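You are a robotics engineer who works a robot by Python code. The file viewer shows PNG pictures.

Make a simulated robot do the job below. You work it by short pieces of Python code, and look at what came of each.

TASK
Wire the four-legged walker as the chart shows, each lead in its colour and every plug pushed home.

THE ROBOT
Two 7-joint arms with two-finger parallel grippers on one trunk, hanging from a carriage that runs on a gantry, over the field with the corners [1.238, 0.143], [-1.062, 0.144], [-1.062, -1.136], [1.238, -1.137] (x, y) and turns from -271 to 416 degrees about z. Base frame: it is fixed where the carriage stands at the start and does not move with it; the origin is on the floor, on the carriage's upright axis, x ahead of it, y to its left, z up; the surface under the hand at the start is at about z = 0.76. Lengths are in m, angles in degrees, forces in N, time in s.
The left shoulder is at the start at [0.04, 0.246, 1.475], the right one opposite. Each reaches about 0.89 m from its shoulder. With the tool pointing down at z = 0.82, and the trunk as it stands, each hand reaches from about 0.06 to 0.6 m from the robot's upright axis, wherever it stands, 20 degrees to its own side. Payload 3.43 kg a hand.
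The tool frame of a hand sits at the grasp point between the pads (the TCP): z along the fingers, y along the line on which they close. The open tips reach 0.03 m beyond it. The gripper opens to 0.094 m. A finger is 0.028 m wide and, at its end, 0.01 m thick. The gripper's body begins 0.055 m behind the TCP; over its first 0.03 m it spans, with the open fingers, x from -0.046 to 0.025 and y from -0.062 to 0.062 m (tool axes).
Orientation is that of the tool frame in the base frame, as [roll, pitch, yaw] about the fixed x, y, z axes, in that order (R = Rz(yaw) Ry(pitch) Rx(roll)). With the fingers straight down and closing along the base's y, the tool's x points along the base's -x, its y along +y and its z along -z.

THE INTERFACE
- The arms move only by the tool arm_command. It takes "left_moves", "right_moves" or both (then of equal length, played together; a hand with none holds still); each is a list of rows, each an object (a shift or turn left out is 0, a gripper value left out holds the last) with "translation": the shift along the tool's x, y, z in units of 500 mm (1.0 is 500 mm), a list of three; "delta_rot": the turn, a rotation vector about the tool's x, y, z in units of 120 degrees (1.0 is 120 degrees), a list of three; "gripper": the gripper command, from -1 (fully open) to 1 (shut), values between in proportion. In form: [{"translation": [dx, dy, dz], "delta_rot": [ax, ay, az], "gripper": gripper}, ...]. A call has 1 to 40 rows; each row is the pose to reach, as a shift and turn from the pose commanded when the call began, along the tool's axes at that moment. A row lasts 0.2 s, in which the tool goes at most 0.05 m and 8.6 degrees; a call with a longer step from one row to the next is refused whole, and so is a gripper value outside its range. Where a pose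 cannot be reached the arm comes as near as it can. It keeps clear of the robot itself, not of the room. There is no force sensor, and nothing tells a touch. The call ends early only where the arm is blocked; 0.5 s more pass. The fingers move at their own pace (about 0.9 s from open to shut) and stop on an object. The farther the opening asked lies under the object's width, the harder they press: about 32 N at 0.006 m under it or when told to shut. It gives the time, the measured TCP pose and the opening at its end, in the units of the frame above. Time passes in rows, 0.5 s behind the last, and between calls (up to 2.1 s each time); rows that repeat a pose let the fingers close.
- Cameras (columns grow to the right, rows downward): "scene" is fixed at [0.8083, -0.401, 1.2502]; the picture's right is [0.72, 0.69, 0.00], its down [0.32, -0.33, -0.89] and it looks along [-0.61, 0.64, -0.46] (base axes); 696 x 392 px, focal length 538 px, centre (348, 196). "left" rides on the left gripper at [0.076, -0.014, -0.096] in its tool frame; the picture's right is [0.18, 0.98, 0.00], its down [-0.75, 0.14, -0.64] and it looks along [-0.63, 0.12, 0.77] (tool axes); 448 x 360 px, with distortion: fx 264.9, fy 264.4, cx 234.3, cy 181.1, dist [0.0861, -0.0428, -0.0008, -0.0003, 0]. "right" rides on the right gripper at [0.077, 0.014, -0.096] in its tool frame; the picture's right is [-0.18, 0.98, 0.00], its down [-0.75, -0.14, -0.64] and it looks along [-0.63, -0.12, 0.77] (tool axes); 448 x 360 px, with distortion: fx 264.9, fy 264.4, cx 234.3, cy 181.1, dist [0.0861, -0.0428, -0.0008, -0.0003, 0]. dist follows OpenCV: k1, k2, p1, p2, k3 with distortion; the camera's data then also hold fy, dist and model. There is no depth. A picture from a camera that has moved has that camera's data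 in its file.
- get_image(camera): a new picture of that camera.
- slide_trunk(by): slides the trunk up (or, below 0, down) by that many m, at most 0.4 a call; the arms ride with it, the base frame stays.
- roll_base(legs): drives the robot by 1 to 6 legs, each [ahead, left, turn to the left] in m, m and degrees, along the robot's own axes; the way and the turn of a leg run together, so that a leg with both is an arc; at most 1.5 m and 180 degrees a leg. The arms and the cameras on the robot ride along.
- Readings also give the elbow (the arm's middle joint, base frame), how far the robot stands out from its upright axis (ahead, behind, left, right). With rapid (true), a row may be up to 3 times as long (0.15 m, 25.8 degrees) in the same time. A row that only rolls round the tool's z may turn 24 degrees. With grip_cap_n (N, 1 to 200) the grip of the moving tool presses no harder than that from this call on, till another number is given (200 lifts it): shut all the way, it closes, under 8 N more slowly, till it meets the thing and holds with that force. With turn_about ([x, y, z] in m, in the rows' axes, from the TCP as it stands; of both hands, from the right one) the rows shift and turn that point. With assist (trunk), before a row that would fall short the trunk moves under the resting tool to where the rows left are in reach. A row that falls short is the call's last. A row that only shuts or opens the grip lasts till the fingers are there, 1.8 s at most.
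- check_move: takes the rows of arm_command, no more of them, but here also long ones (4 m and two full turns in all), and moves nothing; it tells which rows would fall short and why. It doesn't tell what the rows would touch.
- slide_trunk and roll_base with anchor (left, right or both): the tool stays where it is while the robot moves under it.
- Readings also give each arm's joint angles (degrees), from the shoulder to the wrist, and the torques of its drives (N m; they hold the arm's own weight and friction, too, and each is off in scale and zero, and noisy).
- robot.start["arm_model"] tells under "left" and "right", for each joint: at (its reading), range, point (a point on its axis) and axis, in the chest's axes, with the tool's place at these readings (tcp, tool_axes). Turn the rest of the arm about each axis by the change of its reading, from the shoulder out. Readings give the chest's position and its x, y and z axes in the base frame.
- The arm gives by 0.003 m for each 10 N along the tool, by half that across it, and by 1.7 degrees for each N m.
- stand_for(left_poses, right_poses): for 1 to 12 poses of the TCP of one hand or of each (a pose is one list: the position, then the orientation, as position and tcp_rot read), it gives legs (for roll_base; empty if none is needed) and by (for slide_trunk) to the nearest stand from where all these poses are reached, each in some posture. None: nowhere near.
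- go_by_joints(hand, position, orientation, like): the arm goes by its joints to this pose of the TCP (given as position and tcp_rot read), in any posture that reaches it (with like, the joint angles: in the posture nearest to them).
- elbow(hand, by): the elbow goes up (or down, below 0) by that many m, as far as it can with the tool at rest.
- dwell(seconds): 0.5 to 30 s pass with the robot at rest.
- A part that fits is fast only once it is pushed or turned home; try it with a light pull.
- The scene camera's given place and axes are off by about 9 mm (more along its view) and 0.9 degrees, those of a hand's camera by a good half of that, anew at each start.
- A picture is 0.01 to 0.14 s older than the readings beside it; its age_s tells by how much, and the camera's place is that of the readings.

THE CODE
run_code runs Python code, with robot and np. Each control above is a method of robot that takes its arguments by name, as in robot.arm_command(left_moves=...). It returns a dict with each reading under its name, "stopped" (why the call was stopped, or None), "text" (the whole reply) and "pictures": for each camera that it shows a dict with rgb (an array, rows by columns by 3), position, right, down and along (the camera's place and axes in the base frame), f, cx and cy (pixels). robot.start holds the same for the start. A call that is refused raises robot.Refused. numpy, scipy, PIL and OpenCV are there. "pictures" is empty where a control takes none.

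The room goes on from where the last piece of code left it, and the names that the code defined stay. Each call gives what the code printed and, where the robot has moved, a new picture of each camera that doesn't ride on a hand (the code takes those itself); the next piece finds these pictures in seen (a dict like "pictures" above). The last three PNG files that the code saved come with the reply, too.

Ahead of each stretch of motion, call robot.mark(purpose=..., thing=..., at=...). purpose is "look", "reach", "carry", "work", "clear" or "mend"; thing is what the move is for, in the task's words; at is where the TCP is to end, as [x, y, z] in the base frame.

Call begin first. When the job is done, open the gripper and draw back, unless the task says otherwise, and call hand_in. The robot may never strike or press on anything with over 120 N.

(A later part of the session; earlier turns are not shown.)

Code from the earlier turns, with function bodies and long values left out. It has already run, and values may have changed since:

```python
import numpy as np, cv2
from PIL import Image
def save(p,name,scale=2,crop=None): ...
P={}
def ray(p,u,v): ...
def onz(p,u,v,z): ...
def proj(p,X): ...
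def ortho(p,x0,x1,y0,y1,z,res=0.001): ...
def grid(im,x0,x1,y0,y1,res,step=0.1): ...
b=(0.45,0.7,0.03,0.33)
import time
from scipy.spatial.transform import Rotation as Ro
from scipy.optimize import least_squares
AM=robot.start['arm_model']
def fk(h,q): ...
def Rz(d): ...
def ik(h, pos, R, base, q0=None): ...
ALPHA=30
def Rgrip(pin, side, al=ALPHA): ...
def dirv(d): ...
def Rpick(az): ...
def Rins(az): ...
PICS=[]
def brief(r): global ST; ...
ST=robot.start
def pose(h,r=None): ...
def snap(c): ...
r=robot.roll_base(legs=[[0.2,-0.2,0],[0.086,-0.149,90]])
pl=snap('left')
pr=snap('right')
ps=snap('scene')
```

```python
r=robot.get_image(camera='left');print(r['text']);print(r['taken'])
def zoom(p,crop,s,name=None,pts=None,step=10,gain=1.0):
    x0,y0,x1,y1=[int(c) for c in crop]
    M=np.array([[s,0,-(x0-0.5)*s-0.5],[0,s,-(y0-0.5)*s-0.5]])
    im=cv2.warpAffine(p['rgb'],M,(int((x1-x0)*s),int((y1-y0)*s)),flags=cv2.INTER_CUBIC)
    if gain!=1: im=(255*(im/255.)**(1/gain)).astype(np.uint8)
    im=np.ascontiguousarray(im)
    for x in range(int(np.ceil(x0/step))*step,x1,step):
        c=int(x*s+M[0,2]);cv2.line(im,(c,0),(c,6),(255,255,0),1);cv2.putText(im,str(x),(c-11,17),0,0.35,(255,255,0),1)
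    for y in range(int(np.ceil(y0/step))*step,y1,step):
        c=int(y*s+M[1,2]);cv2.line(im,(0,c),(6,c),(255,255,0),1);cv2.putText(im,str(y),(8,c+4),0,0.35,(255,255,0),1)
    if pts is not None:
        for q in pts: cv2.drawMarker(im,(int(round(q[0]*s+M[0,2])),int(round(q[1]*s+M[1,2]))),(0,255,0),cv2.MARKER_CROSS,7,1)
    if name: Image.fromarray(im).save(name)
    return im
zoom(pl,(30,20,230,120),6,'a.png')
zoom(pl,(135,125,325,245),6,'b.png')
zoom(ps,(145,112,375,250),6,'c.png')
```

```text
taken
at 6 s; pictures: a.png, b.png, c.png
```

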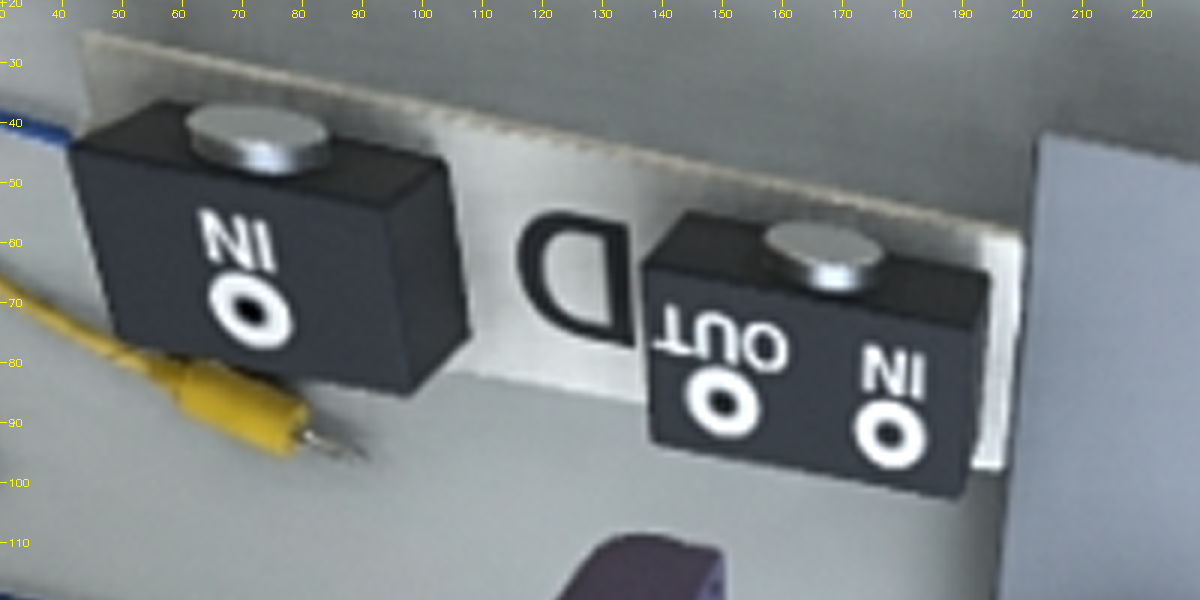

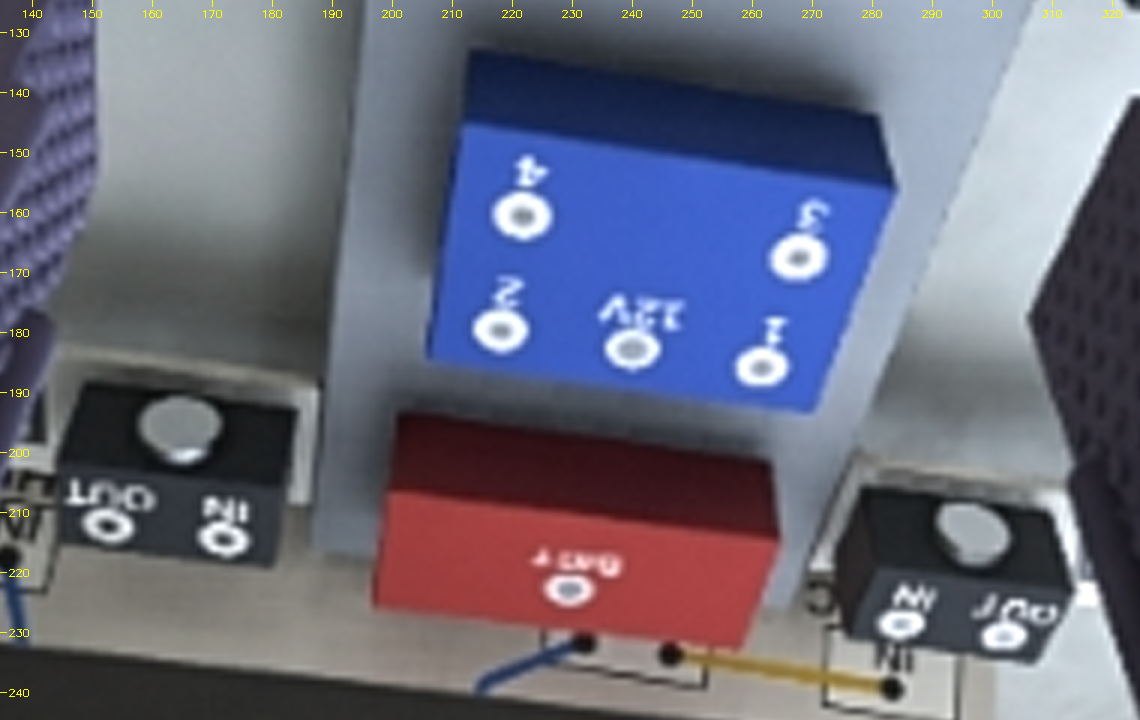

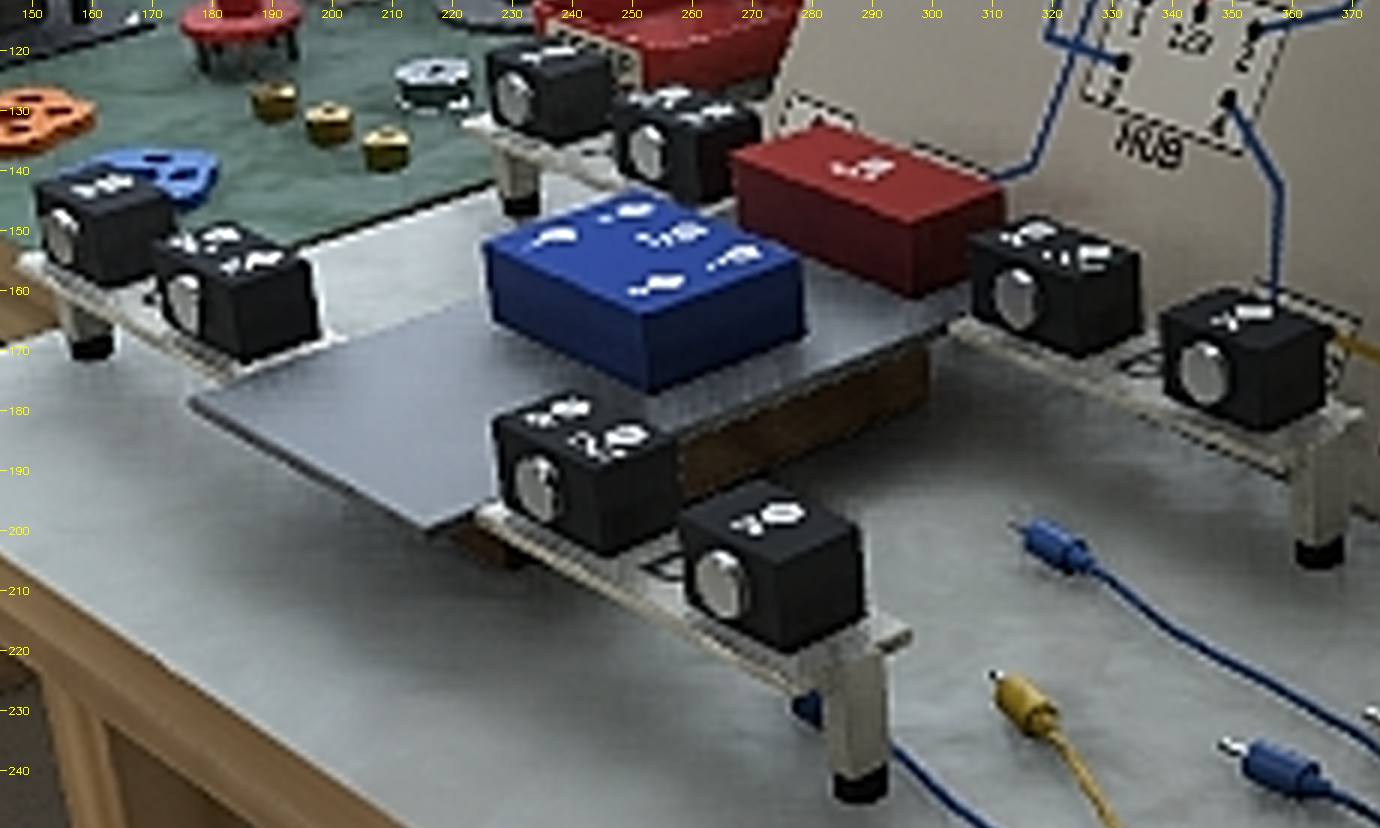

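```python
def cmask(rgb,col):
    hsv=cv2.cvtColor(rgb,cv2.COLOR_RGB2HSV).astype(int);h,s,v=hsv[...,0],hsv[...,1],hsv[...,2]
    if col=='y': return (h>15)&(h<35)&(s>125)&(v>50)
    if col=='b': return (h>100)&(h<118)&(s>115)&(v>35)
    if col=='r': return ((h<8)|(h>172))&(s>120)&(v>45)
def plugblob(p,u,v,col,rpx,S=4):
    W=int(rpx*4+6);x0=int(round(u))-W;y0=int(round(v))-W
    M=np.array([[S,0,-x0*S],[0,S,-y0*S]],float)
    im=cv2.warpAffine(p['rgb'],M,(2*W*S,2*W*S),flags=cv2.INTER_CUBIC)
    m=cmask(im,col).astype(np.uint8)
    m=cv2.morphologyEx(m,cv2.MORPH_CLOSE,cv2.getStructuringElement(cv2.MORPH_ELLIPSE,(7,7)))
    k=int(rpx*S*0.68)*2+1
    o=cv2.morphologyEx(m,cv2.MORPH_OPEN,cv2.getStructuringElement(cv2.MORPH_ELLIPSE,(k,k)))
    n,lab,st,ce=cv2.connectedComponentsWithStats(o)
    if n<2: return None
    i=1+np.argmin(np.linalg.norm(ce[1:]-[(u-x0)*S,(v-y0)*S],axis=1))
    return ce[i]/S+[x0,y0]
OBS=[] # (pic,name,u,v,sigma)
sc=dict(kD=(275,197),Do=(249.3,184.3),Di=(240,179.7),h4=(255.5,158.5),h2=(268.5,153.5),v12=(259,150),h1=(250.3,146.6),h3=(238,150.6),bat=(290.5,139),Bi=(317.7,149.8),Bo=(327,153.5),kB=(353.7,163.7),Ci=(189,154.6),Co=(181.7,150.8),kC=(164,142.2),Ai=(264.5,130),Ao=(257,127.2),kA=(238.5,120.2))
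lf=dict(kD=(71.3,71.5),Do=(150.2,86.6),Di=(178,92),h4=(221.7,160.5),h2=(218.2,179.6),v12=(240,182.6),h1=(261.6,185.7),h3=(267.7,167.5),bat=(229.5,222.7),Bi=(172,214.3),Bo=(152.6,212),Ai=(284.7,228.5),Ao=(302,230.6),Ci=(337.3,120),Co=(360.8,123.8),kC=(423,133.8))
for k,v in sc.items():OBS.append((5,k,*v,0.5))
for k,v in lf.items():OBS.append((3,k,*v,0.3))
OBS+=[(4,'kB',415.3,11.2,0.4),(4,'chkD',349.3,59.7,0.4),(5,'chkD',391,177.5,0.5)]
pg={ # name: {pic:(u,v)}
'y1L':{5:(466,187),1:(303,52),4:(286,142)},'y1R':{5:(544,238),1:(214,177),4:(161,123)},
'r1':{5:(506.5,258),4:(148,65)},'r2':{5:(481,346),1:(26,181),2:(279,58)},
'b1L':{5:(389,218),4:(302,5),3:(41,155)},'b1R':{5:(547,284),2:(416,25),4:(89,58)},
'y2L':{5:(381,235)},'y2R':{5:(495,288)},
'b2L':{5:(321,203)},'b2R':{5:(439,271),1:(77,115)},
'b3L':{5:(358,240)},'b3R':{5:(526,315),2:(347,50)},
'y3L':{5:(369,263),1:(7,30)},'y3R':{5:(495,325),2:(315,42)},
'y4L':{5:(315,229),3:(70,88)},'y4R':{5:(362,303)},'b4R':{5:(399,317)}}
for k,d in pg.items():
    for i,(u,v) in d.items():
        p=PICS[i];X=onz(p,u,v,0.77);rpx=0.0065*p['f']/((X-p['position'])@p['along'])
        c=plugblob(p,u,v,k[0],rpx)
        print(k,i,np.round(c,1) if c is not None else None,np.round(X,3))
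        if c is not None: OBS.append((i,k,*c,0.5))
```

```text
y1L 5 [466.3 187. ] [0.313 0.46  0.77 ]
y1L 1 [301.7  53.1] [0.277 0.446 0.77 ]
y1L 4 [284.8 141.6] [0.275 0.44  0.77 ]
y1R 5 [542.4 237.3] [0.514 0.385 0.77 ]
y1R 1 [214.1 175.6] [0.48 0.37 0.77]
y1R 4 [162.6 123.3] [0.48  0.363 0.77 ]
r1 5 [507.8 256.6] [0.498 0.288 0.77 ]
r1 4 [147.4  62.4] [0.464 0.273 0.77 ]
r2 5 [480.4 345.4] [0.574 0.087 0.77 ]
r2 1 [ 26.9 180.3] [0.544 0.077 0.77 ]
r2 2 [279.1  56.6] [0.541 0.071 0.77 ]
b1L 5 [387.8 217.3] [0.281 0.257 0.77 ]
b1L 4 [300.1   5.7] [0.244 0.242 0.77 ]
b1L 3 [ 38.2 155.5] [0.23  0.243 0.77 ]
b1R 5 [546.1 283. ] [0.575 0.267 0.77 ]
b1R 2 [416.3  23.1] [0.536 0.25  0.77 ]
b1R 4 [90.2 57.7] [0.542 0.25  0.77 ]
y2L 5 None [0.309 0.203 0.77 ]
y2R 5 [493.9 287.8] [0.525 0.206 0.77 ]
b2L 5 [319.9 203. ] [0.152 0.213 0.77 ]
b2R 5 [437.2 271. ] [0.441 0.185 0.77 ]
b2R 1 [ 75.7 113.5] [0.408 0.176 0.77 ]
b3L 5 [356.9 240. ] [0.291 0.165 0.77 ]
b3R 5 [524.8 314.7] [0.586 0.182 0.77 ]
b3R 2 [347.2  48.7] [0.549 0.165 0.77 ]
y3L 5 [368.  262.6] [0.35  0.127 0.77 ]
y3L 1 [ 7.3 31.4] [0.318 0.122 0.77 ]
y3R 5 [494.  324.5] [0.566 0.135 0.77 ]
y3R 2 [314.3  40.5] [0.53  0.121 0.77 ]
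y4L 5 None [0.213 0.139 0.77 ]
y4L 3 [69.  86.7] [0.168 0.129 0.77 ]
y4R 5 [361.2 303.2] [0.408 0.047 0.77 ]
b4R 5 [397.4 316.7] [0.464 0.059 0.77 ]
at 6 s; pictures: none, as the robot has not moved
```

```python
CAL={'scene':np.zeros(6),'left':np.zeros(6),'right':np.zeros(6)}
def cal(p,C=None,dp=None):
    c=(C or CAL)[p['cam']];R=np.c_[p['right'],p['down'],p['along']]
    u,_,vt=np.linalg.svd(R);R=u@vt
    pos=p['position']+R@c[:3];R=R@Ro.from_rotvec(c[3:6]).as_matrix()
    if dp is not None and p['cam']!='scene':
        t=p['poses'][p['cam']][0];D=Ro.from_rotvec(dp[3:]).as_matrix()
        pos=t+dp[:3]+D@(pos-t);R=D@R
    q=dict(p);q.update(position=pos,right=R[:,0],down=R[:,1],along=R[:,2]);return q
SERVO=['kA','Ao','Ai','Bi','Bo','kB','kC','Co','Ci','Di','Do','kD'];HUB=['h1','h2','h3','h4','v12'];SOCK=SERVO+HUB+['bat']
PT={};ZS=np.array([0.772,0.85,0.85,0.85]);DP={}
def isplug(n): return n[0] in 'ybr' and n[1].isdigit()
def BA(obs=None,verbose=True,sp=0.0006,sr=0.15):
    global ZS
    obs=obs or OBS
    names=sorted({o[1] for o in obs});pics=sorted({o[0] for o in obs});hp=[i for i in pics if PICS[i]['cam']!='scene']
    for n in names:
        if n not in PT:
            o=[o for o in obs if o[1]==n][0];PT[n]=onz(cal(PICS[o[0]]),o[2],o[3],0.85 if n in SOCK else 0.775)
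    ni={n:i for i,n in enumerate(names)}
    G={i:(np.array([ni[o[1]] for o in obs if o[0]==i]),np.array([o[2:5] for o in obs if o[0]==i],float)) for i in pics}
    x0=np.r_[CAL['scene'],CAL['left'],CAL['right'],ZS,np.concatenate([DP.get(i,np.zeros(6)) for i in hp]),np.concatenate([PT[n] for n in names])]
    grp=np.array([0 if isplug(n) else 1 if n in SERVO else 2 if n in HUB else 3 if n=='bat' else -1 for n in names])
    def un(x):
        return {'scene':x[:6],'left':x[6:12],'right':x[12:18]},x[18:22],{i:x[22+6*k:28+6*k] for k,i in enumerate(hp)},x[22+6*len(hp):].reshape(-1,3)
    def f(x,det=False):
        C,z,dp,X=un(x);res=[];D={}
        for i in pics:
            idx,a=G[i];e=proj(cal(PICS[i],C,dp.get(i)),X[idx])-a[:,:2];D[i]=e;res.append((e/a[:,2:3]).ravel())
        if det:return D
        res+=[C['scene']/np.r_[.007,.007,.015,[.012]*3],C['left']/np.r_[[.004]*3,[.008]*3],C['right']/np.r_[[.004]*3,[.008]*3]]
        res+=[dp[i]/np.r_[[sp]*3,[np.radians(sr)]*3] for i in hp]
        m=grp>=0;res.append((X[m,2]-z[grp[m]])/np.where(grp[m]==0,0.0007,0.0002))
        res.append((X[~m,2]-0.8)/1)
        res+=EXTRA(C,z,dp,X,ni)
        return np.concatenate(res)
    s=least_squares(f,x0,loss='soft_l1',f_scale=2,x_scale=0.001)
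    C,z,dp,X=un(s.x);CAL.update({k:v.copy() for k,v in C.items()});ZS=z.copy();DP.update(dp)
    for n in names:PT[n]=X[ni[n]].copy()
    cov=np.linalg.pinv(s.jac.T@s.jac);sd=np.sqrt(np.diag(cov))
    if verbose:
        for k,c in enumerate(C):print(c,np.round(C[c][:3]*1000,1),np.round(np.degrees(C[c][3:]),2),'sd',np.round(sd[6*k:6*k+3]*1000,1),np.round(np.degrees(sd[6*k+3:6*k+6]),2))
        print('z',np.round(z,4),np.round(sd[18:22],4))
        D=f(s.x,True)
        print({i:round(float(np.sqrt((D[i]**2).mean())),2) for i in pics})
        for i in pics:
            for k,e in zip(G[i][0],D[i]):
                if np.linalg.norm(e)>1.5:print('  big',i,names[k],np.round(e,1))
    return s
def EXTRA(C,z,dp,X,ni): return []
BA()
for n in PT:print(n,np.round(PT[n],4))
```

```text
scene [-8.7  4.5  9.5] [ 0.42 -1.6   0.57] sd [4.1 4.3 7.8] [0.15 0.27 0.18]
left [-0.9 -1.3 -4.1] [ 0.27 -0.05 -0.05] sd [3.4 2.7 2.8] [0.27 0.28 0.27]
right [1.3 2.7 2.9] [ 0.09 -0.03  0.25] sd [2.7 3.1 2.7] [0.34 0.34 0.27]
z [0.764  0.831  0.8315 0.8319] [0.0051 0.0044 0.0044 0.0046]
{1: 0.24, 2: 0.12, 3: 0.04, 4: 0.32, 5: 0.33}
  big 5 y3L [1.5 0.3]
Ai [-0.1443  0.2678  0.831 ]
Ao [-0.1724  0.2676  0.831 ]
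Bi [0.0317 0.2679 0.831 ]
Bo [0.0599 0.2678 0.831 ]
Ci [-0.1457  0.0782  0.831 ]
Co [-0.1733  0.0782  0.831 ]
Di [0.0314 0.0783 0.831 ]
Do [0.0596 0.0782 0.831 ]
b1L [0.2427 0.2466 0.7638]
b1R [0.5407 0.2535 0.7638]
b2L [0.1094 0.1988 0.764 ]
b2R [0.4063 0.1691 0.7639]
b3L [0.2546 0.1502 0.764 ]
b3R [0.5538 0.1672 0.7639]
b4R [0.4318 0.0456 0.764 ]
bat [-0.0562  0.2698  0.8319]
chkD [0.1892 0.3125 0.8035]
h1 [-0.0866  0.1875  0.8315]
h2 [-0.0267  0.1878  0.8315]
h3 [-0.0867  0.156   0.8315]
h4 [-0.0266  0.1559  0.8315]
kA [-0.2462  0.2687  0.831 ]
kB [0.1339 0.2667 0.831 ]
kC [-0.2477  0.0782  0.831 ]
kD [0.1343 0.0783 0.831 ]
r1 [0.4643 0.2742 0.7642]
r2 [0.5439 0.0728 0.765 ]
v12 [-0.0566  0.1875  0.8315]
y1L [0.2749 0.445  0.7639]
y1R [0.4771 0.3682 0.7642]
y2R [0.4919 0.1908 0.764 ]
y3L [0.3167 0.1145 0.7642]
y3R [0.534  0.122  0.7636]
y4L [0.1757 0.1269 0.764 ]
y4R [0.3763 0.0331 0.764 ]
at 6 s; pictures: none, as the robot has not moved
```

```python
def toolcam(p,C=None):
    q=cal(p,C);t,R=p['poses'][p['cam']]
    q=dict(q);q.update(position=R.T@(q['position']-t),right=R.T@q['right'],down=R.T@q['down'],along=R.T@q['along']);return q
def planeview(q,o,a,b,ra,rb,res,gain=1):
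    A,B=np.meshgrid(np.arange(ra[0],ra[1],res),np.arange(rb[0],rb[1],res))
    X=np.array(o)+A.ravel()[:,None]*np.array(a)+B.ravel()[:,None]*np.array(b)
    uv=proj(q,X).astype(np.float32)
    im=cv2.remap(q['rgb'],uv[:,0].reshape(A.shape),uv[:,1].reshape(A.shape),cv2.INTER_CUBIC)
    im=np.ascontiguousarray((255*(im/255.)**(1/gain)).astype(np.uint8))
    for x in np.arange(np.ceil(ra[0]/.01)*.01,ra[1],.01):
        for y in np.arange(np.ceil(rb[0]/.01)*.01,rb[1],.01):
            cv2.drawMarker(im,(int(round((x-ra[0])/res)),int(round((y-rb[0])/res))),(255,255,0) if abs(x)>1e-6 or abs(y)>1e-6 else (255,0,0),cv2.MARKER_CROSS,5,1)
    return im
Z={k:np.zeros(6) for k in CAL}
ims=[]
for i in (3,4):
    q=toolcam(PICS[i],Z);print(np.round(q['position'],4),np.round(q['along'],3))
    for s in(-1,1): ims.append(planeview(q,[0,s*.047,0],[1,0,0],[0,0,1],(-.03,.03),(-.03,.045),.0002,1.6))
Image.fromarray(np.hstack(ims)).save('a.png')
zoom(ps,(140,0,240,120),7,'b.png',gain=1.6)
```

```text
[ 0.0755 -0.0132 -0.0966] [-0.631  0.118  0.767]
[ 0.0759  0.0146 -0.0966] [-0.629 -0.117  0.769]
at 6 s; pictures: a.png, b.png
```

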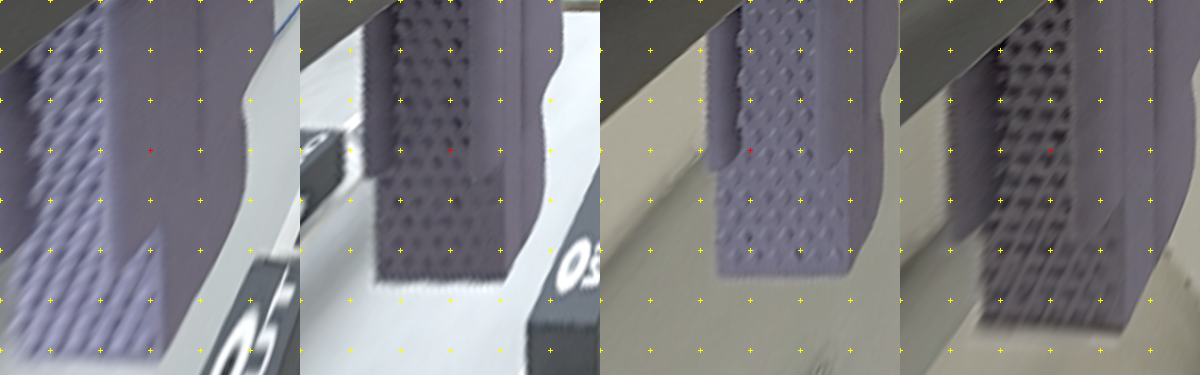

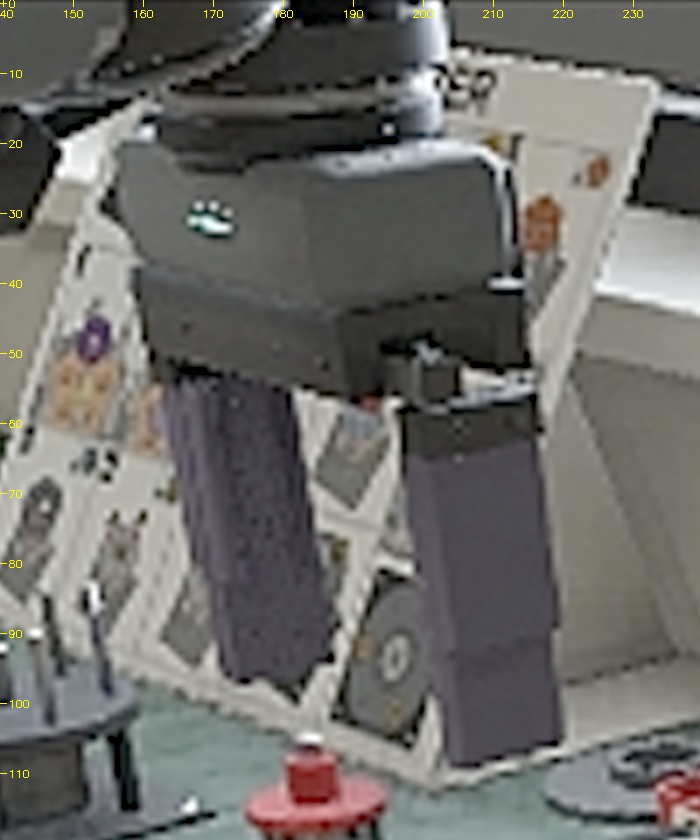

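```python
a=[zoom(PICS[3],(120,100,170,180),6,gain=1.5),zoom(PICS[3],(295,125,345,205),6,gain=1.5),zoom(PICS[4],(115,115,165,195),6,gain=1.5),zoom(PICS[4],(305,85,355,165),6,gain=1.5)]
b=[zoom(PICS[1],(120,100,170,180),6,gain=1.5),zoom(PICS[1],(295,125,345,205),6,gain=1.5),zoom(PICS[2],(115,115,165,195),6,gain=1.5),zoom(PICS[2],(305,85,355,165),6,gain=1.5)]
Image.fromarray(np.vstack([np.hstack(a),np.hstack(b)])).save('a.png')
```

```text
at 6 s; pictures: a.png
```

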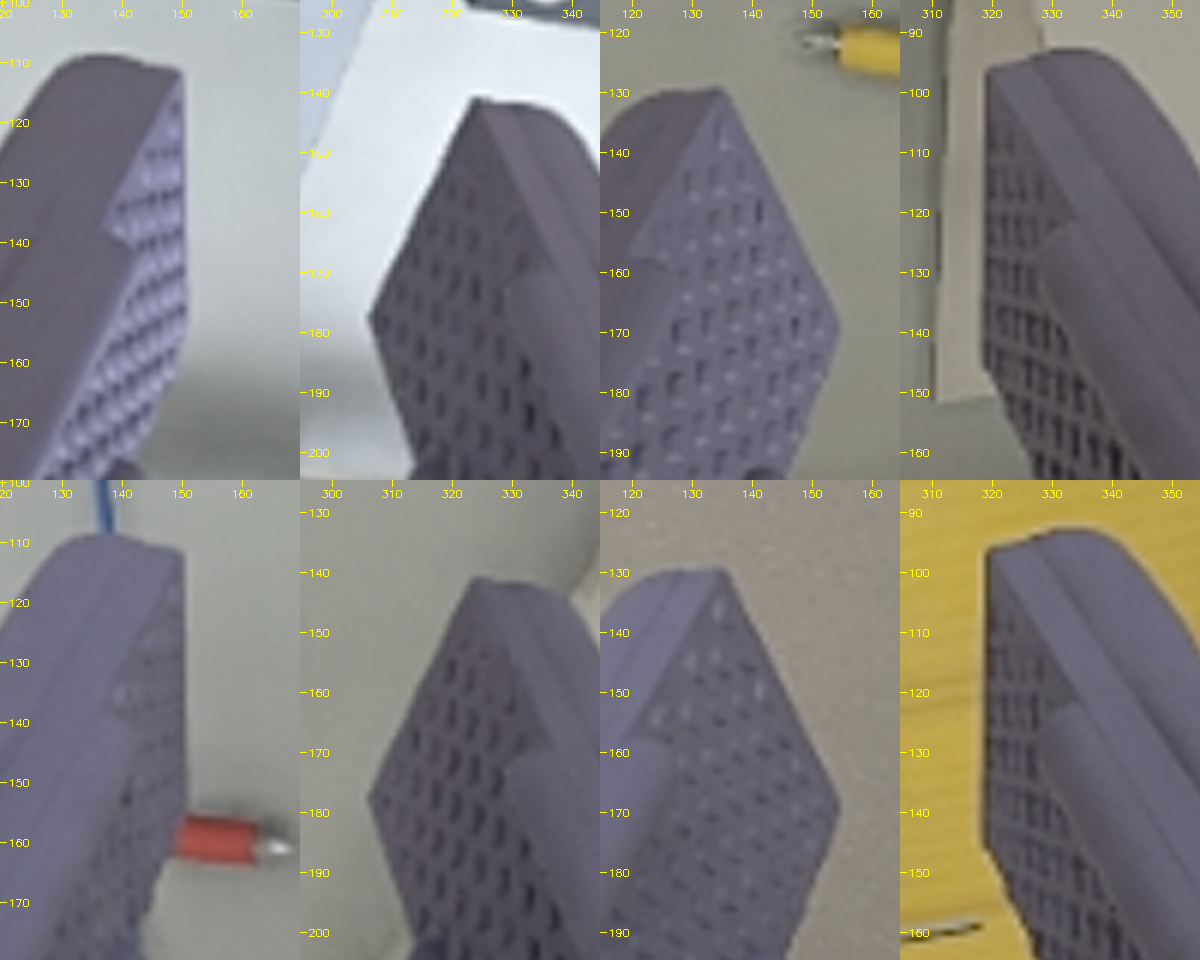

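```python
for a,b in((1,2),(3,4)):
    A,B=PICS[a],PICS[b];RA=np.c_[A['right'],A['down'],A['along']];RB=np.c_[B['right'],B['down'],B['along']]
    print(np.round(RA.T@(B['position']-A['position']),4),np.linalg.norm(B['position']-A['position']),np.round(Ro.from_matrix(RA.T@RB).as_rotvec(degrees=True),2), np.linalg.norm(A['poses']['left'][0]-A['poses']['right'][0]))
for i in(1,3,2,4):
    q=toolcam(PICS[i],Z);print(i,np.round(q['position'],4),np.round(q['right'],4),np.round(q['along'],4))
```

```text
[-0.3568  0.1605  0.0391] 0.39318851712632713 [ -0.03 -13.56  16.32] 0.4206156083646921
[-0.361   0.1606  0.0384] 0.3970365474361271 [  0.05 -13.63  16.36] 0.4206659720015395
1 [ 0.074  -0.0145 -0.0976] [0.1852 0.9827 0.002 ] [-0.631   0.1173  0.7669]
3 [ 0.0755 -0.0132 -0.0966] [0.1855 0.9826 0.0013] [-0.6306  0.118   0.7671]
2 [ 0.0772  0.0163 -0.097 ] [-1.831e-01  9.831e-01  5.000e-04] [-0.6317 -0.118   0.7662]
4 [ 0.0759  0.0146 -0.0966] [-1.840e-01  9.829e-01 -7.000e-04] [-0.6289 -0.1171  0.7686]
at 6 s; pictures: none, as the robot has not moved
```

```python
def mk(pos,right,along):
    al=np.array(along,float);al/=np.linalg.norm(al);ri=np.array(right,float);ri-=al*(ri@al);ri/=np.linalg.norm(ri)
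    return np.array(pos),np.c_[ri,np.cross(al,ri),al]
MOUNT={'left':mk([.0757,-.014,-.0963],[.1848,.9828,.001],[-.6307,.1178,.767]),'right':mk([.0767,.0144,-.0963],[-.1838,.983,0],[-.6303,-.1176,.7674])}
def fixpic(p):
    if p['cam']=='scene':return p
    if 'raw' not in p:p['raw']=(p['position'].copy(),np.c_[p['right'],p['down'],p['along']])
    t,R=p['poses'][p['cam']];m,M=MOUNT[p['cam']];RR=R@M
    p.update(position=t+R@m,right=RR[:,0],down=RR[:,1],along=RR[:,2]);return p
for p in PICS:fixpic(p)
def snap(c):
    r=robot.get_image(camera=c);p=dict(r['pictures'][c]);p['cam']=c
    p['poses']={h:pose(h) for h in('left','right')};p['open']={h:ST[h+'_opening'] for h in('left','right')}
    p['id']=len(PICS);PICS.append(fixpic(p));return p
FING=[(3,1,-1,150.3,111.3),(3,-1,-1,151,156),(3,1,1,323.6,140.4),(3,-1,1,305.8,177.7),(4,1,-1,135.3,129),(4,-1,-1,154.8,169),(4,1,1,318.8,96.2),(4,-1,1,318.2,145)]
FW,FZ=0.0135,0.030
def fingres(C,w,z,dy=0):
    out=[]
    for i,sx,sy,u,v in FING:
        p=PICS[i];q=toolcam(p,C);out.append(proj(q,[sx*w,sy*(p['open'][p['cam']]/2+dy),z])[0]-[u,v])
    return np.concatenate(out)
def ff(x):
    C={'left':x[:6],'right':x[6:12]}
    return np.r_[fingres(C,x[12],0.03)/0.3,x[:6]/np.r_[[.004]*3,[.008]*3],x[6:12]/np.r_[[.004]*3,[.008]*3]]
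s=least_squares(ff,np.r_[np.zeros(12),0.0135],x_scale=.001);print(np.round(s.x*1000,1),np.round(s.fun[:16]*.3,2))
FW=s.x[12]
def EXTRA(C,z,dp,X,ni): return [fingres(C,FW,FZ)/0.5]
BA()
for n in PT:print(n,np.round(PT[n],4))
```

```text
[-2.1 -2.6 -5.   4.3  7.1  7.   3.9  2.3  3.8 -1.7 -6.1 -1.9 13.7] [-0.17  0.31  0.11 -0.46 -0.   -0.13  0.08  0.25 -0.23 -0.43  0.34  0.51
  0.22  0.28 -0.32 -0.33]
scene [-9.1  5.9  6.8] [ 0.44 -1.61  0.61] sd [2.9 3.1 3.1] [0.15 0.17 0.12]
left [-1.4 -3.3 -5.1] [-0.03  0.19  0.09] sd [0.6 0.6 0.4] [0.2  0.21 0.14]
right [2.8 3.  3.8] [0.17 0.04 0.09] sd [0.6 0.5 0.4] [0.2  0.22 0.12]
z [0.7615 0.8302 0.8309 0.8313] [0.002  0.0016 0.0016 0.0019]
{1: 0.26, 2: 0.18, 3: 0.03, 4: 0.31, 5: 0.34}
  big 5 y3L [1.7 0.2]
Ai [-0.146   0.2683  0.8303]
Ao [-0.1744  0.2681  0.8303]
Bi [0.031  0.2675 0.8303]
Bo [0.0592 0.2673 0.8303]
Ci [-0.1466  0.0772  0.8302]
Co [-0.1745  0.0772  0.8303]
Di [0.031  0.0771 0.8302]
Do [0.0592 0.0771 0.8302]
b1L [0.2419 0.247  0.7615]
b1R [0.5409 0.2547 0.7612]
b2L [0.1067 0.2001 0.7615]
b2R [0.4054 0.1702 0.7612]
b3L [0.2529 0.1511 0.7615]
b3R [0.554  0.1679 0.7613]
b4R [0.4312 0.0458 0.7615]
bat [-0.0572  0.2697  0.8313]
chkD [0.1882 0.3129 0.8021]
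h1 [-0.0875  0.1869  0.8309]
h2 [-0.0274  0.1871  0.8309]
h3 [-0.0875  0.1553  0.8309]
h4 [-0.0272  0.155   0.8309]
kA [-0.2481  0.2687  0.8302]
kB [0.1332 0.2665 0.8302]
kC [-0.2497  0.0772  0.8302]
kD [0.1337 0.0772 0.8303]
r1 [0.4642 0.2755 0.7617]
r2 [0.5441 0.0732 0.7623]
v12 [-0.0573  0.1868  0.8309]
y1L [0.2734 0.447  0.7613]
y1R [0.4769 0.37   0.7617]
y2R [0.4918 0.1917 0.7615]
y3L [0.3153 0.1157 0.7615]
y3R [0.5342 0.1224 0.7611]
y4L [0.1754 0.1269 0.7615]
y4R [0.3754 0.0332 0.7615]
at 6 s; pictures: none, as the robot has not moved
```

```python
from scipy.spatial import ConvexHull
from scipy.spatial.transform import Slerp
PR,PL,PIN=0.0065,0.020,0.012
def circ(c,a,r,n=20):
    e1=np.cross(a,[0.31,0.47,0.83]);e1/=np.linalg.norm(e1);e2=np.cross(a,e1);t=np.arange(n)*2*np.pi/n
    return c+r*(np.cos(t)[:,None]*e1+np.sin(t)[:,None]*e2)
def sdhull(uv,pts):
    e=ConvexHull(uv).equations;return (pts@e[:,:2].T+e[:,2]).max(1)
def plugparts(c,a,r=None,L=None):
    r=r or PR;L=L or PL
    return [np.r_[circ(c+a*L/2,a,r),circ(c-a*L/2,a,r)],np.r_[circ(c-a*L/2,a,.0037,10),circ(c-a*(L/2+.008),a,.003,10)],np.r_[circ(c-a*(L/2+.008),a,.0018,8),circ(c-a*(L/2+.016),a,.0018,8)]]
def plugdata(q,c,a,col,S=3,marg=4,ign=None):
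    uv=proj(q,np.concatenate(plugparts(c,a)));lo=np.floor(uv.min(0)-marg-2).astype(int);hi=np.ceil(uv.max(0)+marg+2).astype(int)
    M=np.array([[S,0,-lo[0]*S],[0,S,-lo[1]*S]],float);sz=tuple(int(v) for v in (hi-lo)*S)
    im=cv2.warpAffine(q['rgb'],M,sz,flags=cv2.INTER_CUBIC)
    m=cmask(im,col).astype(np.uint8);m=cv2.morphologyEx(m,cv2.MORPH_CLOSE,np.ones((3,3),np.uint8))
    m=cv2.GaussianBlur(m.astype(np.float32),(0,0),S*0.5)
    yy,xx=np.mgrid[:sz[1],:sz[0]];pts=np.c_[xx.ravel(),yy.ravel()]/S+lo
    pp=plugparts(c,a);d=np.minimum(sdhull(proj(q,pp[0]),pts),sdhull(proj(q,pp[1]),pts)+marg*0.4)
    k=(d<marg)&(pts[:,0]>0)&(pts[:,1]>0)&(pts[:,0]<q['rgb'].shape[1]-1)&(pts[:,1]<q['rgb'].shape[0]-1)
    if ign is not None:k&=~ign(pts)
    return pts[k],m.ravel()[k]
def plugres(q,c,a,data,r=None,L=None):
    pts,m=data;d=np.min([sdhull(proj(q,x),pts) for x in plugparts(c,a,r,L)],axis=0)
    return 1/(1+np.exp(np.clip(d/0.33,-30,30)))-m
def drawplug(q,c,a,s=6,half=28,gain=1.2,extra=None):
    u,v=proj(q,c)[0];cr=(int(u-half),int(v-half),int(u-half)+2*half,int(v-half)+2*half);im=zoom(q,cr,s,gain=gain,step=20)
    tr=lambda uv:np.round(((uv-np.array(cr[:2])+.5)*s-.5)*16).astype(np.int32)
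    for x in plugparts(c,a)[:2]+[np.r_[circ(c+a*PL/2,a,.002,8),circ(c+a*(PL/2+PIN),a,.002,8)]]:
        uv=proj(q,x);cv2.polylines(im,[tr(uv[ConvexHull(uv).vertices])],True,(0,255,0),1,cv2.LINE_AA,4)
    for x in extra or []: cv2.polylines(im,[tr(proj(q,x))],True,(255,0,255),1,cv2.LINE_AA,4)
    return im
def fitflat(qs,c0,az0,col,z=None,fitdim=False):
    x=np.array([c0[0],c0[1],np.radians(az0),PR,PL]);z=z or ZS[0]
    for it,mg in enumerate((5,3,2.5)):
        mkc=lambda x:(np.array([x[0],x[1],z]),np.array([np.cos(x[2]),np.sin(x[2]),0]))
        D=[plugdata(q,*mkc(x),col,marg=mg) for q in qs]
        f=lambda x:np.concatenate([plugres(q,*mkc(x),d,x[3],x[4]) for q,d in zip(qs,D)]+[(x[3:]-[PR,PL])/(1 if fitdim else 1e-4)])
        x=least_squares(f,x,x_scale=[.001,.001,.1,.001,.001],diff_step=None,max_nfev=25).x
    return mkc(x)[0],np.degrees(x[2]),x[3:]
ims=[]
for n,i,az in(('r1',4,95),('r1',5,95),('r2',2,-50),('y3R',2,0),('b3R',2,3),('y1L',1,160)):
    q=cal(PICS[i],None,DP.get(i));c,a,dm=fitflat([q],PT[n],az,n[0],fitdim=True);print(n,i,np.round(c,4),round(a,1),np.round(dm,4));ims.append(drawplug(q,c,dirv(a),8,20))
Image.fromarray(np.vstack([np.hstack(ims[:3]),np.hstack(ims[3:])])).save('a.png')

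def rodr(a,t):
    K=np.array([[0,-a[2],a[1]],[a[2],0,-a[0]],[-a[1],a[0],0]]);return np.eye(3)+np.sin(t)*K+(1-np.cos(t))*K@K
KIN={h:(np.array(AM[h]['point']),np.array(AM[h]['axis'])/np.linalg.norm(AM[h]['axis'],axis=1)[:,None],np.array(AM[h]['at']),np.array(AM[h]['tcp']),np.array(AM[h]['tool_axes']).T,np.array(AM[h]['range'])) for h in AM}
def fkj(h,q):
    Pn,Ax,at,tc,TA,_=KIN[h];R=np.eye(3);t=np.zeros(3);pts=np.zeros((7,3));ax=np.zeros((7,3))
    for i in range(7):
        pts[i]=R@Pn[i]+t;ax[i]=R@Ax[i];Ri=rodr(Ax[i],np.radians(q[i]-at[i]));t=R@(Pn[i]-Ri@Pn[i])+t;R=R@Ri
    p=R@tc+t;return p,R@TA,pts,np.r_[np.cross(ax,p-pts).T,ax.T]
def ik2(h,pos,R,base,q0,n=40):
    B=Rz(base[3]);p=B.T@(np.array(pos)-np.array(base[:3]));Rl=B.T@R;rg=KIN[h][5];mid=rg.mean(1);half=(rg[:,1]-rg[:,0])/2;q=np.array(q0,float)
    for k in range(n):
        t,Rr,pts,J=fkj(h,q);e=np.r_[p-t,Ro.from_matrix(Rl@Rr.T).as_rotvec()*.3];J[3:]*=.3
        Ji=J.T@np.linalg.inv(J@J.T+1e-4*np.eye(6));g=-((q-mid)/half)**5*0.3
        dq=Ji@e+(np.eye(7)-Ji@J)@g*(k<n-3);m=np.abs(dq).max()
        q=np.clip(q+np.degrees(dq*min(1,.3/max(m,1e-9))),rg[:,0],rg[:,1])
    t,Rr,pts,J=fkj(h,q);err=np.linalg.norm(np.r_[p-t,Ro.from_matrix(Rl@Rr.T).as_rotvec()*.3])
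    return q,err,np.min(np.minimum(q-rg[:,0],rg[:,1]-q)),pts@B.T+np.array(base[:3])
def interp(A,B,s):
    return A[0]+(B[0]-A[0])*s,Ro.from_rotvec(Ro.from_matrix(B[1]@A[1].T).as_rotvec()*s).as_matrix()@A[1]
def track(h,poses,base,q0,steps=6):
    q=np.array(q0,float);t,R,_,_=fkj(h,q);B=Rz(base[3]);cur=(B@t+np.array(base[:3]),B@R);out=[]
    for T in poses:
        we=0;wm=999
        for s in np.linspace(0,1,steps+1)[1:]:
            q,e,m,pts=ik2(h,*interp(cur,T,s),base,q,10 if s<1 else 20);we=max(we,e);wm=min(wm,m)
        cur=T;out.append((q.copy(),we,wm,m,pts))
    return out
def show(o):
    for q,we,wm,m,pts in o:print('   ',np.round(q).astype(int),'err %.3f marg %d end %d'%(we,wm,m),'elb',np.round(pts[3],2))
DD=0.0055;HB=0.0125 # axis above lower pad corner; lower corner behind plug face -> see gripoff
def gripoff(d=DD,clear=0.002,al=ALPHA):
    # plug centre in tool frame, and pin direction in tool frame
    a=np.radians(al);pin=np.array([np.sin(a),0,np.cos(a)]);side=np.array([np.cos(a),0,-np.sin(a)])
    c1=np.array([-FW,0,FZ]);c2=np.array([FW,0,FZ])
    return side*(c1@side+d)+pin*(c2@pin+clear-PL/2),pin
GO,GPIN=gripoff();print(GO)
def tcpfor(c,R,off=None): return np.array(c)-R@(GO if off is None else off),R
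for base in[(0.345,-0.241,1.473,90),(0.345,-0.241,1.38,90),(0.3,-0.25,1.38,70),(0.25,-0.2,1.38,70)]:
    print(base)
    c=PT['r1'];show(track('right',[tcpfor(c+[0,0,.06],Rpick(95)),tcpfor(c,Rpick(95)),tcpfor([.45,.15,.98],Rins(0)),tcpfor([.45,.15,.98],Rins(-30))],base,ST['right_joint angles']))
```

```text
r1 4 [0.4632 0.2761 0.7615] 94.0 [0.0061 0.0193]
r1 5 [0.4639 0.2785 0.7615] 87.0 [0.0047 0.013 ]
r2 2 [0.5459 0.0722 0.7615] -44.7 [0.0059 0.0191]
y3R 2 [0.5355 0.1226 0.7615] 1.9 [0.0063 0.0199]
b3R 2 [0.555  0.1679 0.7615] 3.4 [0.0057 0.0183]
y1L 1 [0.2724 0.4472 0.7615] 159.5 [0.006 0.02 ]
[-0.00607894  0.          0.03217263]
(0.345, -0.241, 1.473, 90)
    [ -6 -21  15  67  -9  -1 152] err 0.188 marg 0 end 1 elb [ 0.48 -0.2   1.15]
    [  7 -22  38  43 -22   8 134] err 0.000 marg 1 end 1 elb [ 0.48 -0.14  1.16]
    [   6    3  -21   97   84 -115  172] err 0.203 marg 0 end 0 elb [ 0.6  -0.14  1.14]
    [ -3 -17  -6 107  84 -98 172] err 0.253 marg 0 end 0 elb [ 0.49 -0.18  1.15]
(0.345, -0.241, 1.38, 90)
    [-15 -18   0  90   0 -16 160] err 0.354 marg 0 end 5 elb [ 0.49 -0.25  1.06]
    [-10 -20   8  76  -5  -7 156] err 0.000 marg 3 end 3 elb [ 0.48 -0.23  1.06]
    [  30   26  -51  107   80 -115  172] err 0.447 marg 0 end 0 elb [ 0.72 -0.03  1.12]
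    [  49   30  -79  110   84 -115  172] err 0.689 marg 0 end 0 elb [0.73 0.04 1.18]
(0.3, -0.25, 1.38, 70)
    [ -4 -19  -5  76  -8 -19 155] err 0.260 marg 0 end 3 elb [ 0.44 -0.25  1.06]
    [  1 -21   3  61 -12  -9 149] err 0.000 marg 2 end 2 elb [ 0.45 -0.22  1.06]
    [  45   10  -62   83   82 -115  172] err 0.399 marg 0 end 0 elb [ 0.66 -0.07  1.15]
    [  78  -23  -76   10   22 -115  172] err 0.801 marg 0 end 0 elb [0.5  0.04 1.33]
(0.25, -0.2, 1.38, 70)
    [-11 -18   2  86 -18 -22 156] err 0.502 marg 0 end 5 elb [ 0.39 -0.24  1.06]
    [ -6 -18   8  71 -20 -13 151] err 0.000 marg 4 end 4 elb [ 0.4  -0.21  1.06]
    [  41   20  -60   97   77 -115  172] err 0.426 marg 0 end 0 elb [ 0.66 -0.06  1.14]
    [  88    1 -116   89   79 -115  172] err 0.883 marg 0 end 0 elb [0.59 0.08 1.35]
at 6 s; pictures: a.png
```

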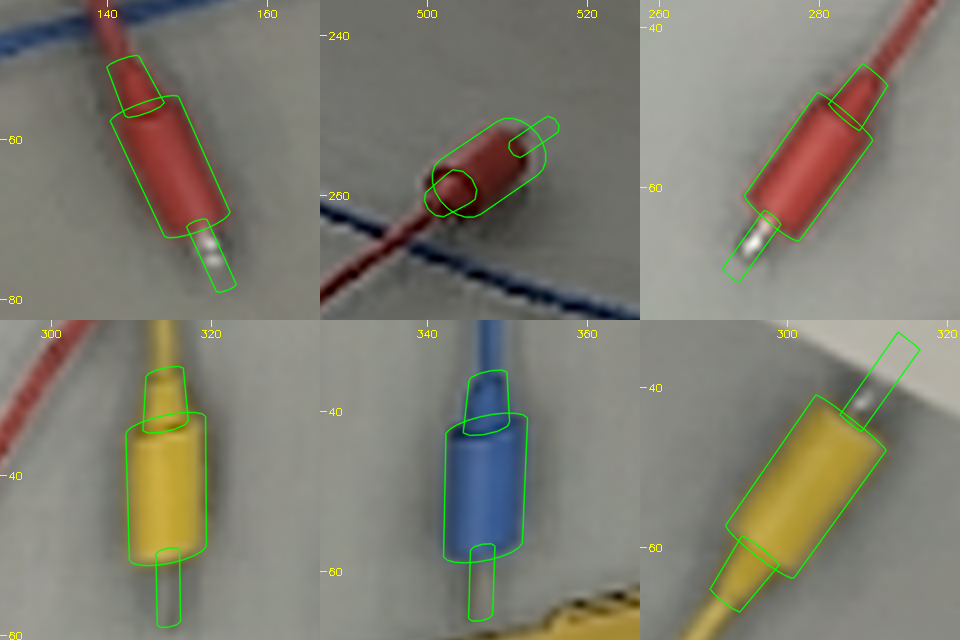

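```python
PR=0.006
rng=np.random.default_rng(0)
def bestik(h,T,base,n=6):
    rg=KIN[h][5];best=None
    seeds=[[20,20,-50,85,0,-90,-35],[20,20,-50,85,0,-40,-120],[20,20,-50,85,0,-40,120],[20,20,-50,85,-30,-50,60],[20,20,-50,85,30,-50,-40],[20,20,-50,85,30,0,150]]
    for s in seeds[:n]:
        q,e,m,pts=ik2(h,*T,base,s,40)
        if e<.002 and(best is None or m>best[1]):best=(q,m,pts)
    return best
t0=time.time()
for cz in(1.36,):
  for kind,z in(('pick',.7615),('ins',.84)):
    for az in (range(-135,181,45) if kind=='pick' else (90,135,180,225,270)):
        res=[]
        for x in(.25,.35,.45,.55):
            for y in(-.5,-.35,-.2,-.05,.1):
                b=bestik('right',tcpfor([x,y,z],Rpick(az) if kind=='pick' else Rins(az)),(0,0,cz,0),4)
                if b:res.append((round(b[1]),x,y,np.round(b[0]).astype(int).tolist()))
        res.sort(reverse=True);print(cz,kind,az,len([r for r in res if r[0]>10]),res[:3])
print(time.time()-t0)
```

```text
1.36 pick -135 1 [(15, 0.35, -0.5, [38, 19, -28, 17, -60, -98, 17]), (4, 0.35, -0.35, [36, -4, -53, 6, 69, -106, -90]), (2, 0.35, -0.2, [40, -9, -20, 10, -48, -113, 28])]
1.36 pick -90 5 [(29, 0.45, -0.5, [37, 30, -67, 49, -55, -85, 3]), (17, 0.35, -0.5, [15, 45, -62, 80, -6, -98, -34]), (15, 0.25, -0.5, [6, 53, -65, 92, -4, -100, -26])]
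1.36 pick -45 11 [(59, 0.55, -0.5, [34, 44, -88, 64, 24, -56, -76]), (40, 0.55, -0.35, [45, 32, -105, 69, 11, -75, -56]), (40, 0.45, -0.5, [36, 52, -107, 79, 38, -65, -73])]
1.36 pick 0 18 [(58, 0.55, -0.5, [17, 52, -65, 60, 22, 1, -106]), (54, 0.55, -0.35, [20, 47, -75, 75, 30, -19, -112]), (51, 0.45, -0.5, [2, 60, -63, 74, 33, -2, -107])]
1.36 pick 45 19 [(52, 0.45, -0.35, [29, 59, -95, 70, 24, 27, -119]), (52, 0.35, -0.5, [8, 64, -77, 54, 32, 50, -116]), (50, 0.55, -0.2, [40, 42, -97, 66, 16, 13, -118])]
1.36 pick 90 14 [(35, 0.45, 0.1, [50, 12, -110, 54, -3, 29, -132]), (35, 0.45, -0.05, [52, 29, -112, 62, -2, 37, -137]), (35, 0.35, 0.1, [47, 21, -112, 75, 0, 15, -137])]
1.36 pick 135 6 [(17, 0.25, 0.1, [59, 3, -130, 62, -15, 44, -151]), (15, 0.25, -0.35, [54, 33, -132, 40, -67, 71, 131]), (14, 0.35, -0.05, [54, 2, -120, 26, -63, 66, 158])]
1.36 pick 180 0 [(5, 0.25, -0.5, [34, 26, 14, 9, -52, -110, 25]), (2, 0.35, -0.2, [40, -2, 11, 11, -26, -113, 28]), (2, 0.35, -0.35, [39, 9, 1, 14, -7, -113, -2])]
1.36 ins 90 8 [(33, 0.55, -0.5, [27, 18, -17, 58, 49, -82, 49]), (27, 0.25, -0.5, [-33, 36, -5, 117, 36, -88, 77]), (23, 0.45, -0.5, [7, 30, -19, 85, 43, -92, 62])]
1.36 ins 135 14 [(51, 0.55, -0.5, [10, 36, -9, 81, -30, -64, 84]), (45, 0.45, -0.5, [-8, 45, -4, 99, -37, -62, 101]), (38, 0.55, -0.35, [15, 30, -26, 89, -24, -77, 94])]
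1.36 ins 180 20 [(50, 0.55, -0.2, [16, 30, -36, 94, -32, -60, 72]), (48, 0.55, -0.5, [23, 62, -43, 78, -36, -19, 78]), (48, 0.45, -0.5, [-8, 71, -24, 96, -27, -20, 81])]
1.36 ins 225 20 [(51, 0.35, -0.5, [-7, 88, -43, 93, -17, 15, 49]), (46, 0.45, -0.35, [23, 70, -56, 98, -34, -6, 54]), (46, 0.45, -0.5, [24, 74, -55, 78, -38, 15, 42])]
1.36 ins 270 19 [(42, 0.25, -0.5, [13, 87, -61, 87, -42, 29, -2]), (36, 0.35, -0.2, [37, 62, -73, 106, -48, -4, 29]), (36, 0.25, -0.35, [-23, 78, -19, 108, -47, 6, 9])]
30.582656621932983
at 6 s; pictures: none, as the robot has not moved
```

```python
from scipy.interpolate import PchipInterpolator
def Ratt(az,th): return Rgrip([0,0,-1],dirv(az),-th)   # th=60 pick, 0 down, -30 insert
assert np.allclose(Ratt(20,60),Rpick(20)) and np.allclose(Ratt(20,-30),Rins(20))
def gcmd(w): return float(np.clip(1-2*w/0.094,-1,1))
CMD={h:pose(h) for h in('left','right')};GR={'left':-1.0,'right':-1.0}
def sync(*hs):
    for h in hs or('left','right'):CMD[h]=pose(h)
def dense(start,wps,v,w,rnd=0.25):
    # wps: list of (pos,R); returns dense poses and cumulative metric in rows
    W=[start]+[(np.array(a[0],float),a[1]) for a in wps]
    L=[max(np.linalg.norm(b[0]-a[0])/v,np.degrees(Ro.from_matrix(b[1]@a[1].T).magnitude())/w,1e-3) for a,b in zip(W,W[1:])]
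    cum=np.r_[0,np.cumsum(L)];s=np.linspace(0,cum[-1],241)
    Pp=np.array([np.interp(s,cum,[a[0][k] for a in W]) for k in range(3)]).T
    Q=Slerp(cum,Ro.from_matrix([a[1] for a in W]))(s).as_quat()
    for i in range(1,len(Q)):
        if Q[i]@Q[i-1]<0:Q[i]*=-1
    X=np.c_[Pp,Q];Y=X.copy()
    for j in range(1,len(W)-1):   # round the corners
        r=min(L[j-1],L[j])*min(0.5,rnd*2);m=np.abs(s-cum[j])<r
        g=lambda t:np.array([np.interp(t,s,X[:,k]) for k in range(7)])
        a,b,c=g(cum[j]-r),g(cum[j]),g(cum[j]+r);t=((s[m]-cum[j]+r)/(2*r))[:,None];Y[m]=(1-t)**2*a+2*t*(1-t)*b+t*t*c
    Rr=Ro.from_quat(Y[:,3:]);d=np.maximum(np.linalg.norm(np.diff(Y[:,:3],axis=0),axis=1)/v,np.degrees((Rr[1:]*Rr[:-1].inv()).magnitude())/w)
    return Y[:,:3],Rr,np.r_[0,np.cumsum(d+1e-9)]
def prof(n,ramp=3):
    k=np.arange(n)+.5;v=np.minimum(1,np.minimum(k,n-k)/min(ramp,n/2));return np.cumsum(v)
def plan(paths,v=0.04,w=7.8,grip=None,nmin=1,ramp=3,start=None):
    D={h:dense((start or CMD)[h],wp,v,w) for h,wp in paths.items()};need=max(d[2][-1] for d in D.values());n=nmin
    while prof(n,ramp)[-1]<need:n+=1
    f=prof(n,ramp);f/=f[-1];out={}
    for h,(Pp,Rr,cum) in D.items():
        s=np.clip(f*cum[-1],0,cum[-1]);pos=np.array([np.interp(s,cum,Pp[:,k]) for k in range(3)]).T;Rm=Slerp(cum,Rr)(s).as_matrix()
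        g=(grip or {}).get(h);out[h]=[(pos[i],Rm[i],None if g is None else (g(f[i]) if callable(g) else g)) for i in range(n)]
    return out
def torows(h,seq):
    p0,R0=CMD[h];rows=[]
    for p,R,g in seq:
        row={'translation':(R0.T@(p-p0)/0.5).tolist(),'delta_rot':(Ro.from_matrix(R0.T@R).as_rotvec(degrees=True)/120).tolist()}
        if g is not None:row['gripper']=float(g)
        rows.append(row)
    return rows
def check(pl):
    r=robot.check_move(**{h+'_moves':torows(h,s[-40:] if len(s)<=40 else s[::-2][::-1]) for h,s in pl.items()});print(r['text']);return r
def run(pl,quiet=False,**kw):
    n=len(next(iter(pl.values())))
    for a in range(0,n,40):
        r=robot.arm_command(**{h+'_moves':torows(h,s[a:a+40]) for h,s in pl.items()},**kw)
        global ST;ST=r
        for h,s in pl.items():
            CMD[h]=s[a:a+40][-1][:2]
            gs=[x[2] for x in s[a:a+40] if x[2] is not None]
            if gs:GR[h]=gs[-1]
        if r['stopped']:
            print('STOPPED',r['text']);sync(*pl.keys());return r
    if not quiet:
        for h in pl:
            p,R=pose(h);print(h,np.round(p,4),'err mm',np.round((p-CMD[h][0])*1000,1),'deg',np.round(Ro.from_matrix(R@CMD[h][1].T).as_rotvec(degrees=True),2),'open',r[h+'_opening'],'q',r[h+'_joint angles'],'elb',r[h+'_elbow'])
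        print('t',r['t'],'rows',n,'chest',r['chest position'])
    return r
c=np.array([0.4632,0.2761,0.7615])
hov=tcpfor(c+[0,-0.01,0.055],Rpick(94))
pl=plan({'right':[([.43,.22,1.0],Ratt(0,25)),hov]});print(len(pl['right']));r=check(pl);print(r.keys())
```

```text
28
right hand would fall short: row 3, 4, 5, 6, 7, 8, 9, 10, 11, 12, 13, 14, 15, 16, 17, 18, 19, 20, 21, 22, 23, 24, 25, 26, 27 (row 3: the arm would meet the robot's body; short by 0.004 m and 3.0 degrees; another posture of the arm reaches the last pose; with assist the robot looks for a place from which the rows are in reach)
dict_keys(['stopped', 'text', 'right hand would fall short', 'pictures'])
at 6 s; pictures: scene
```

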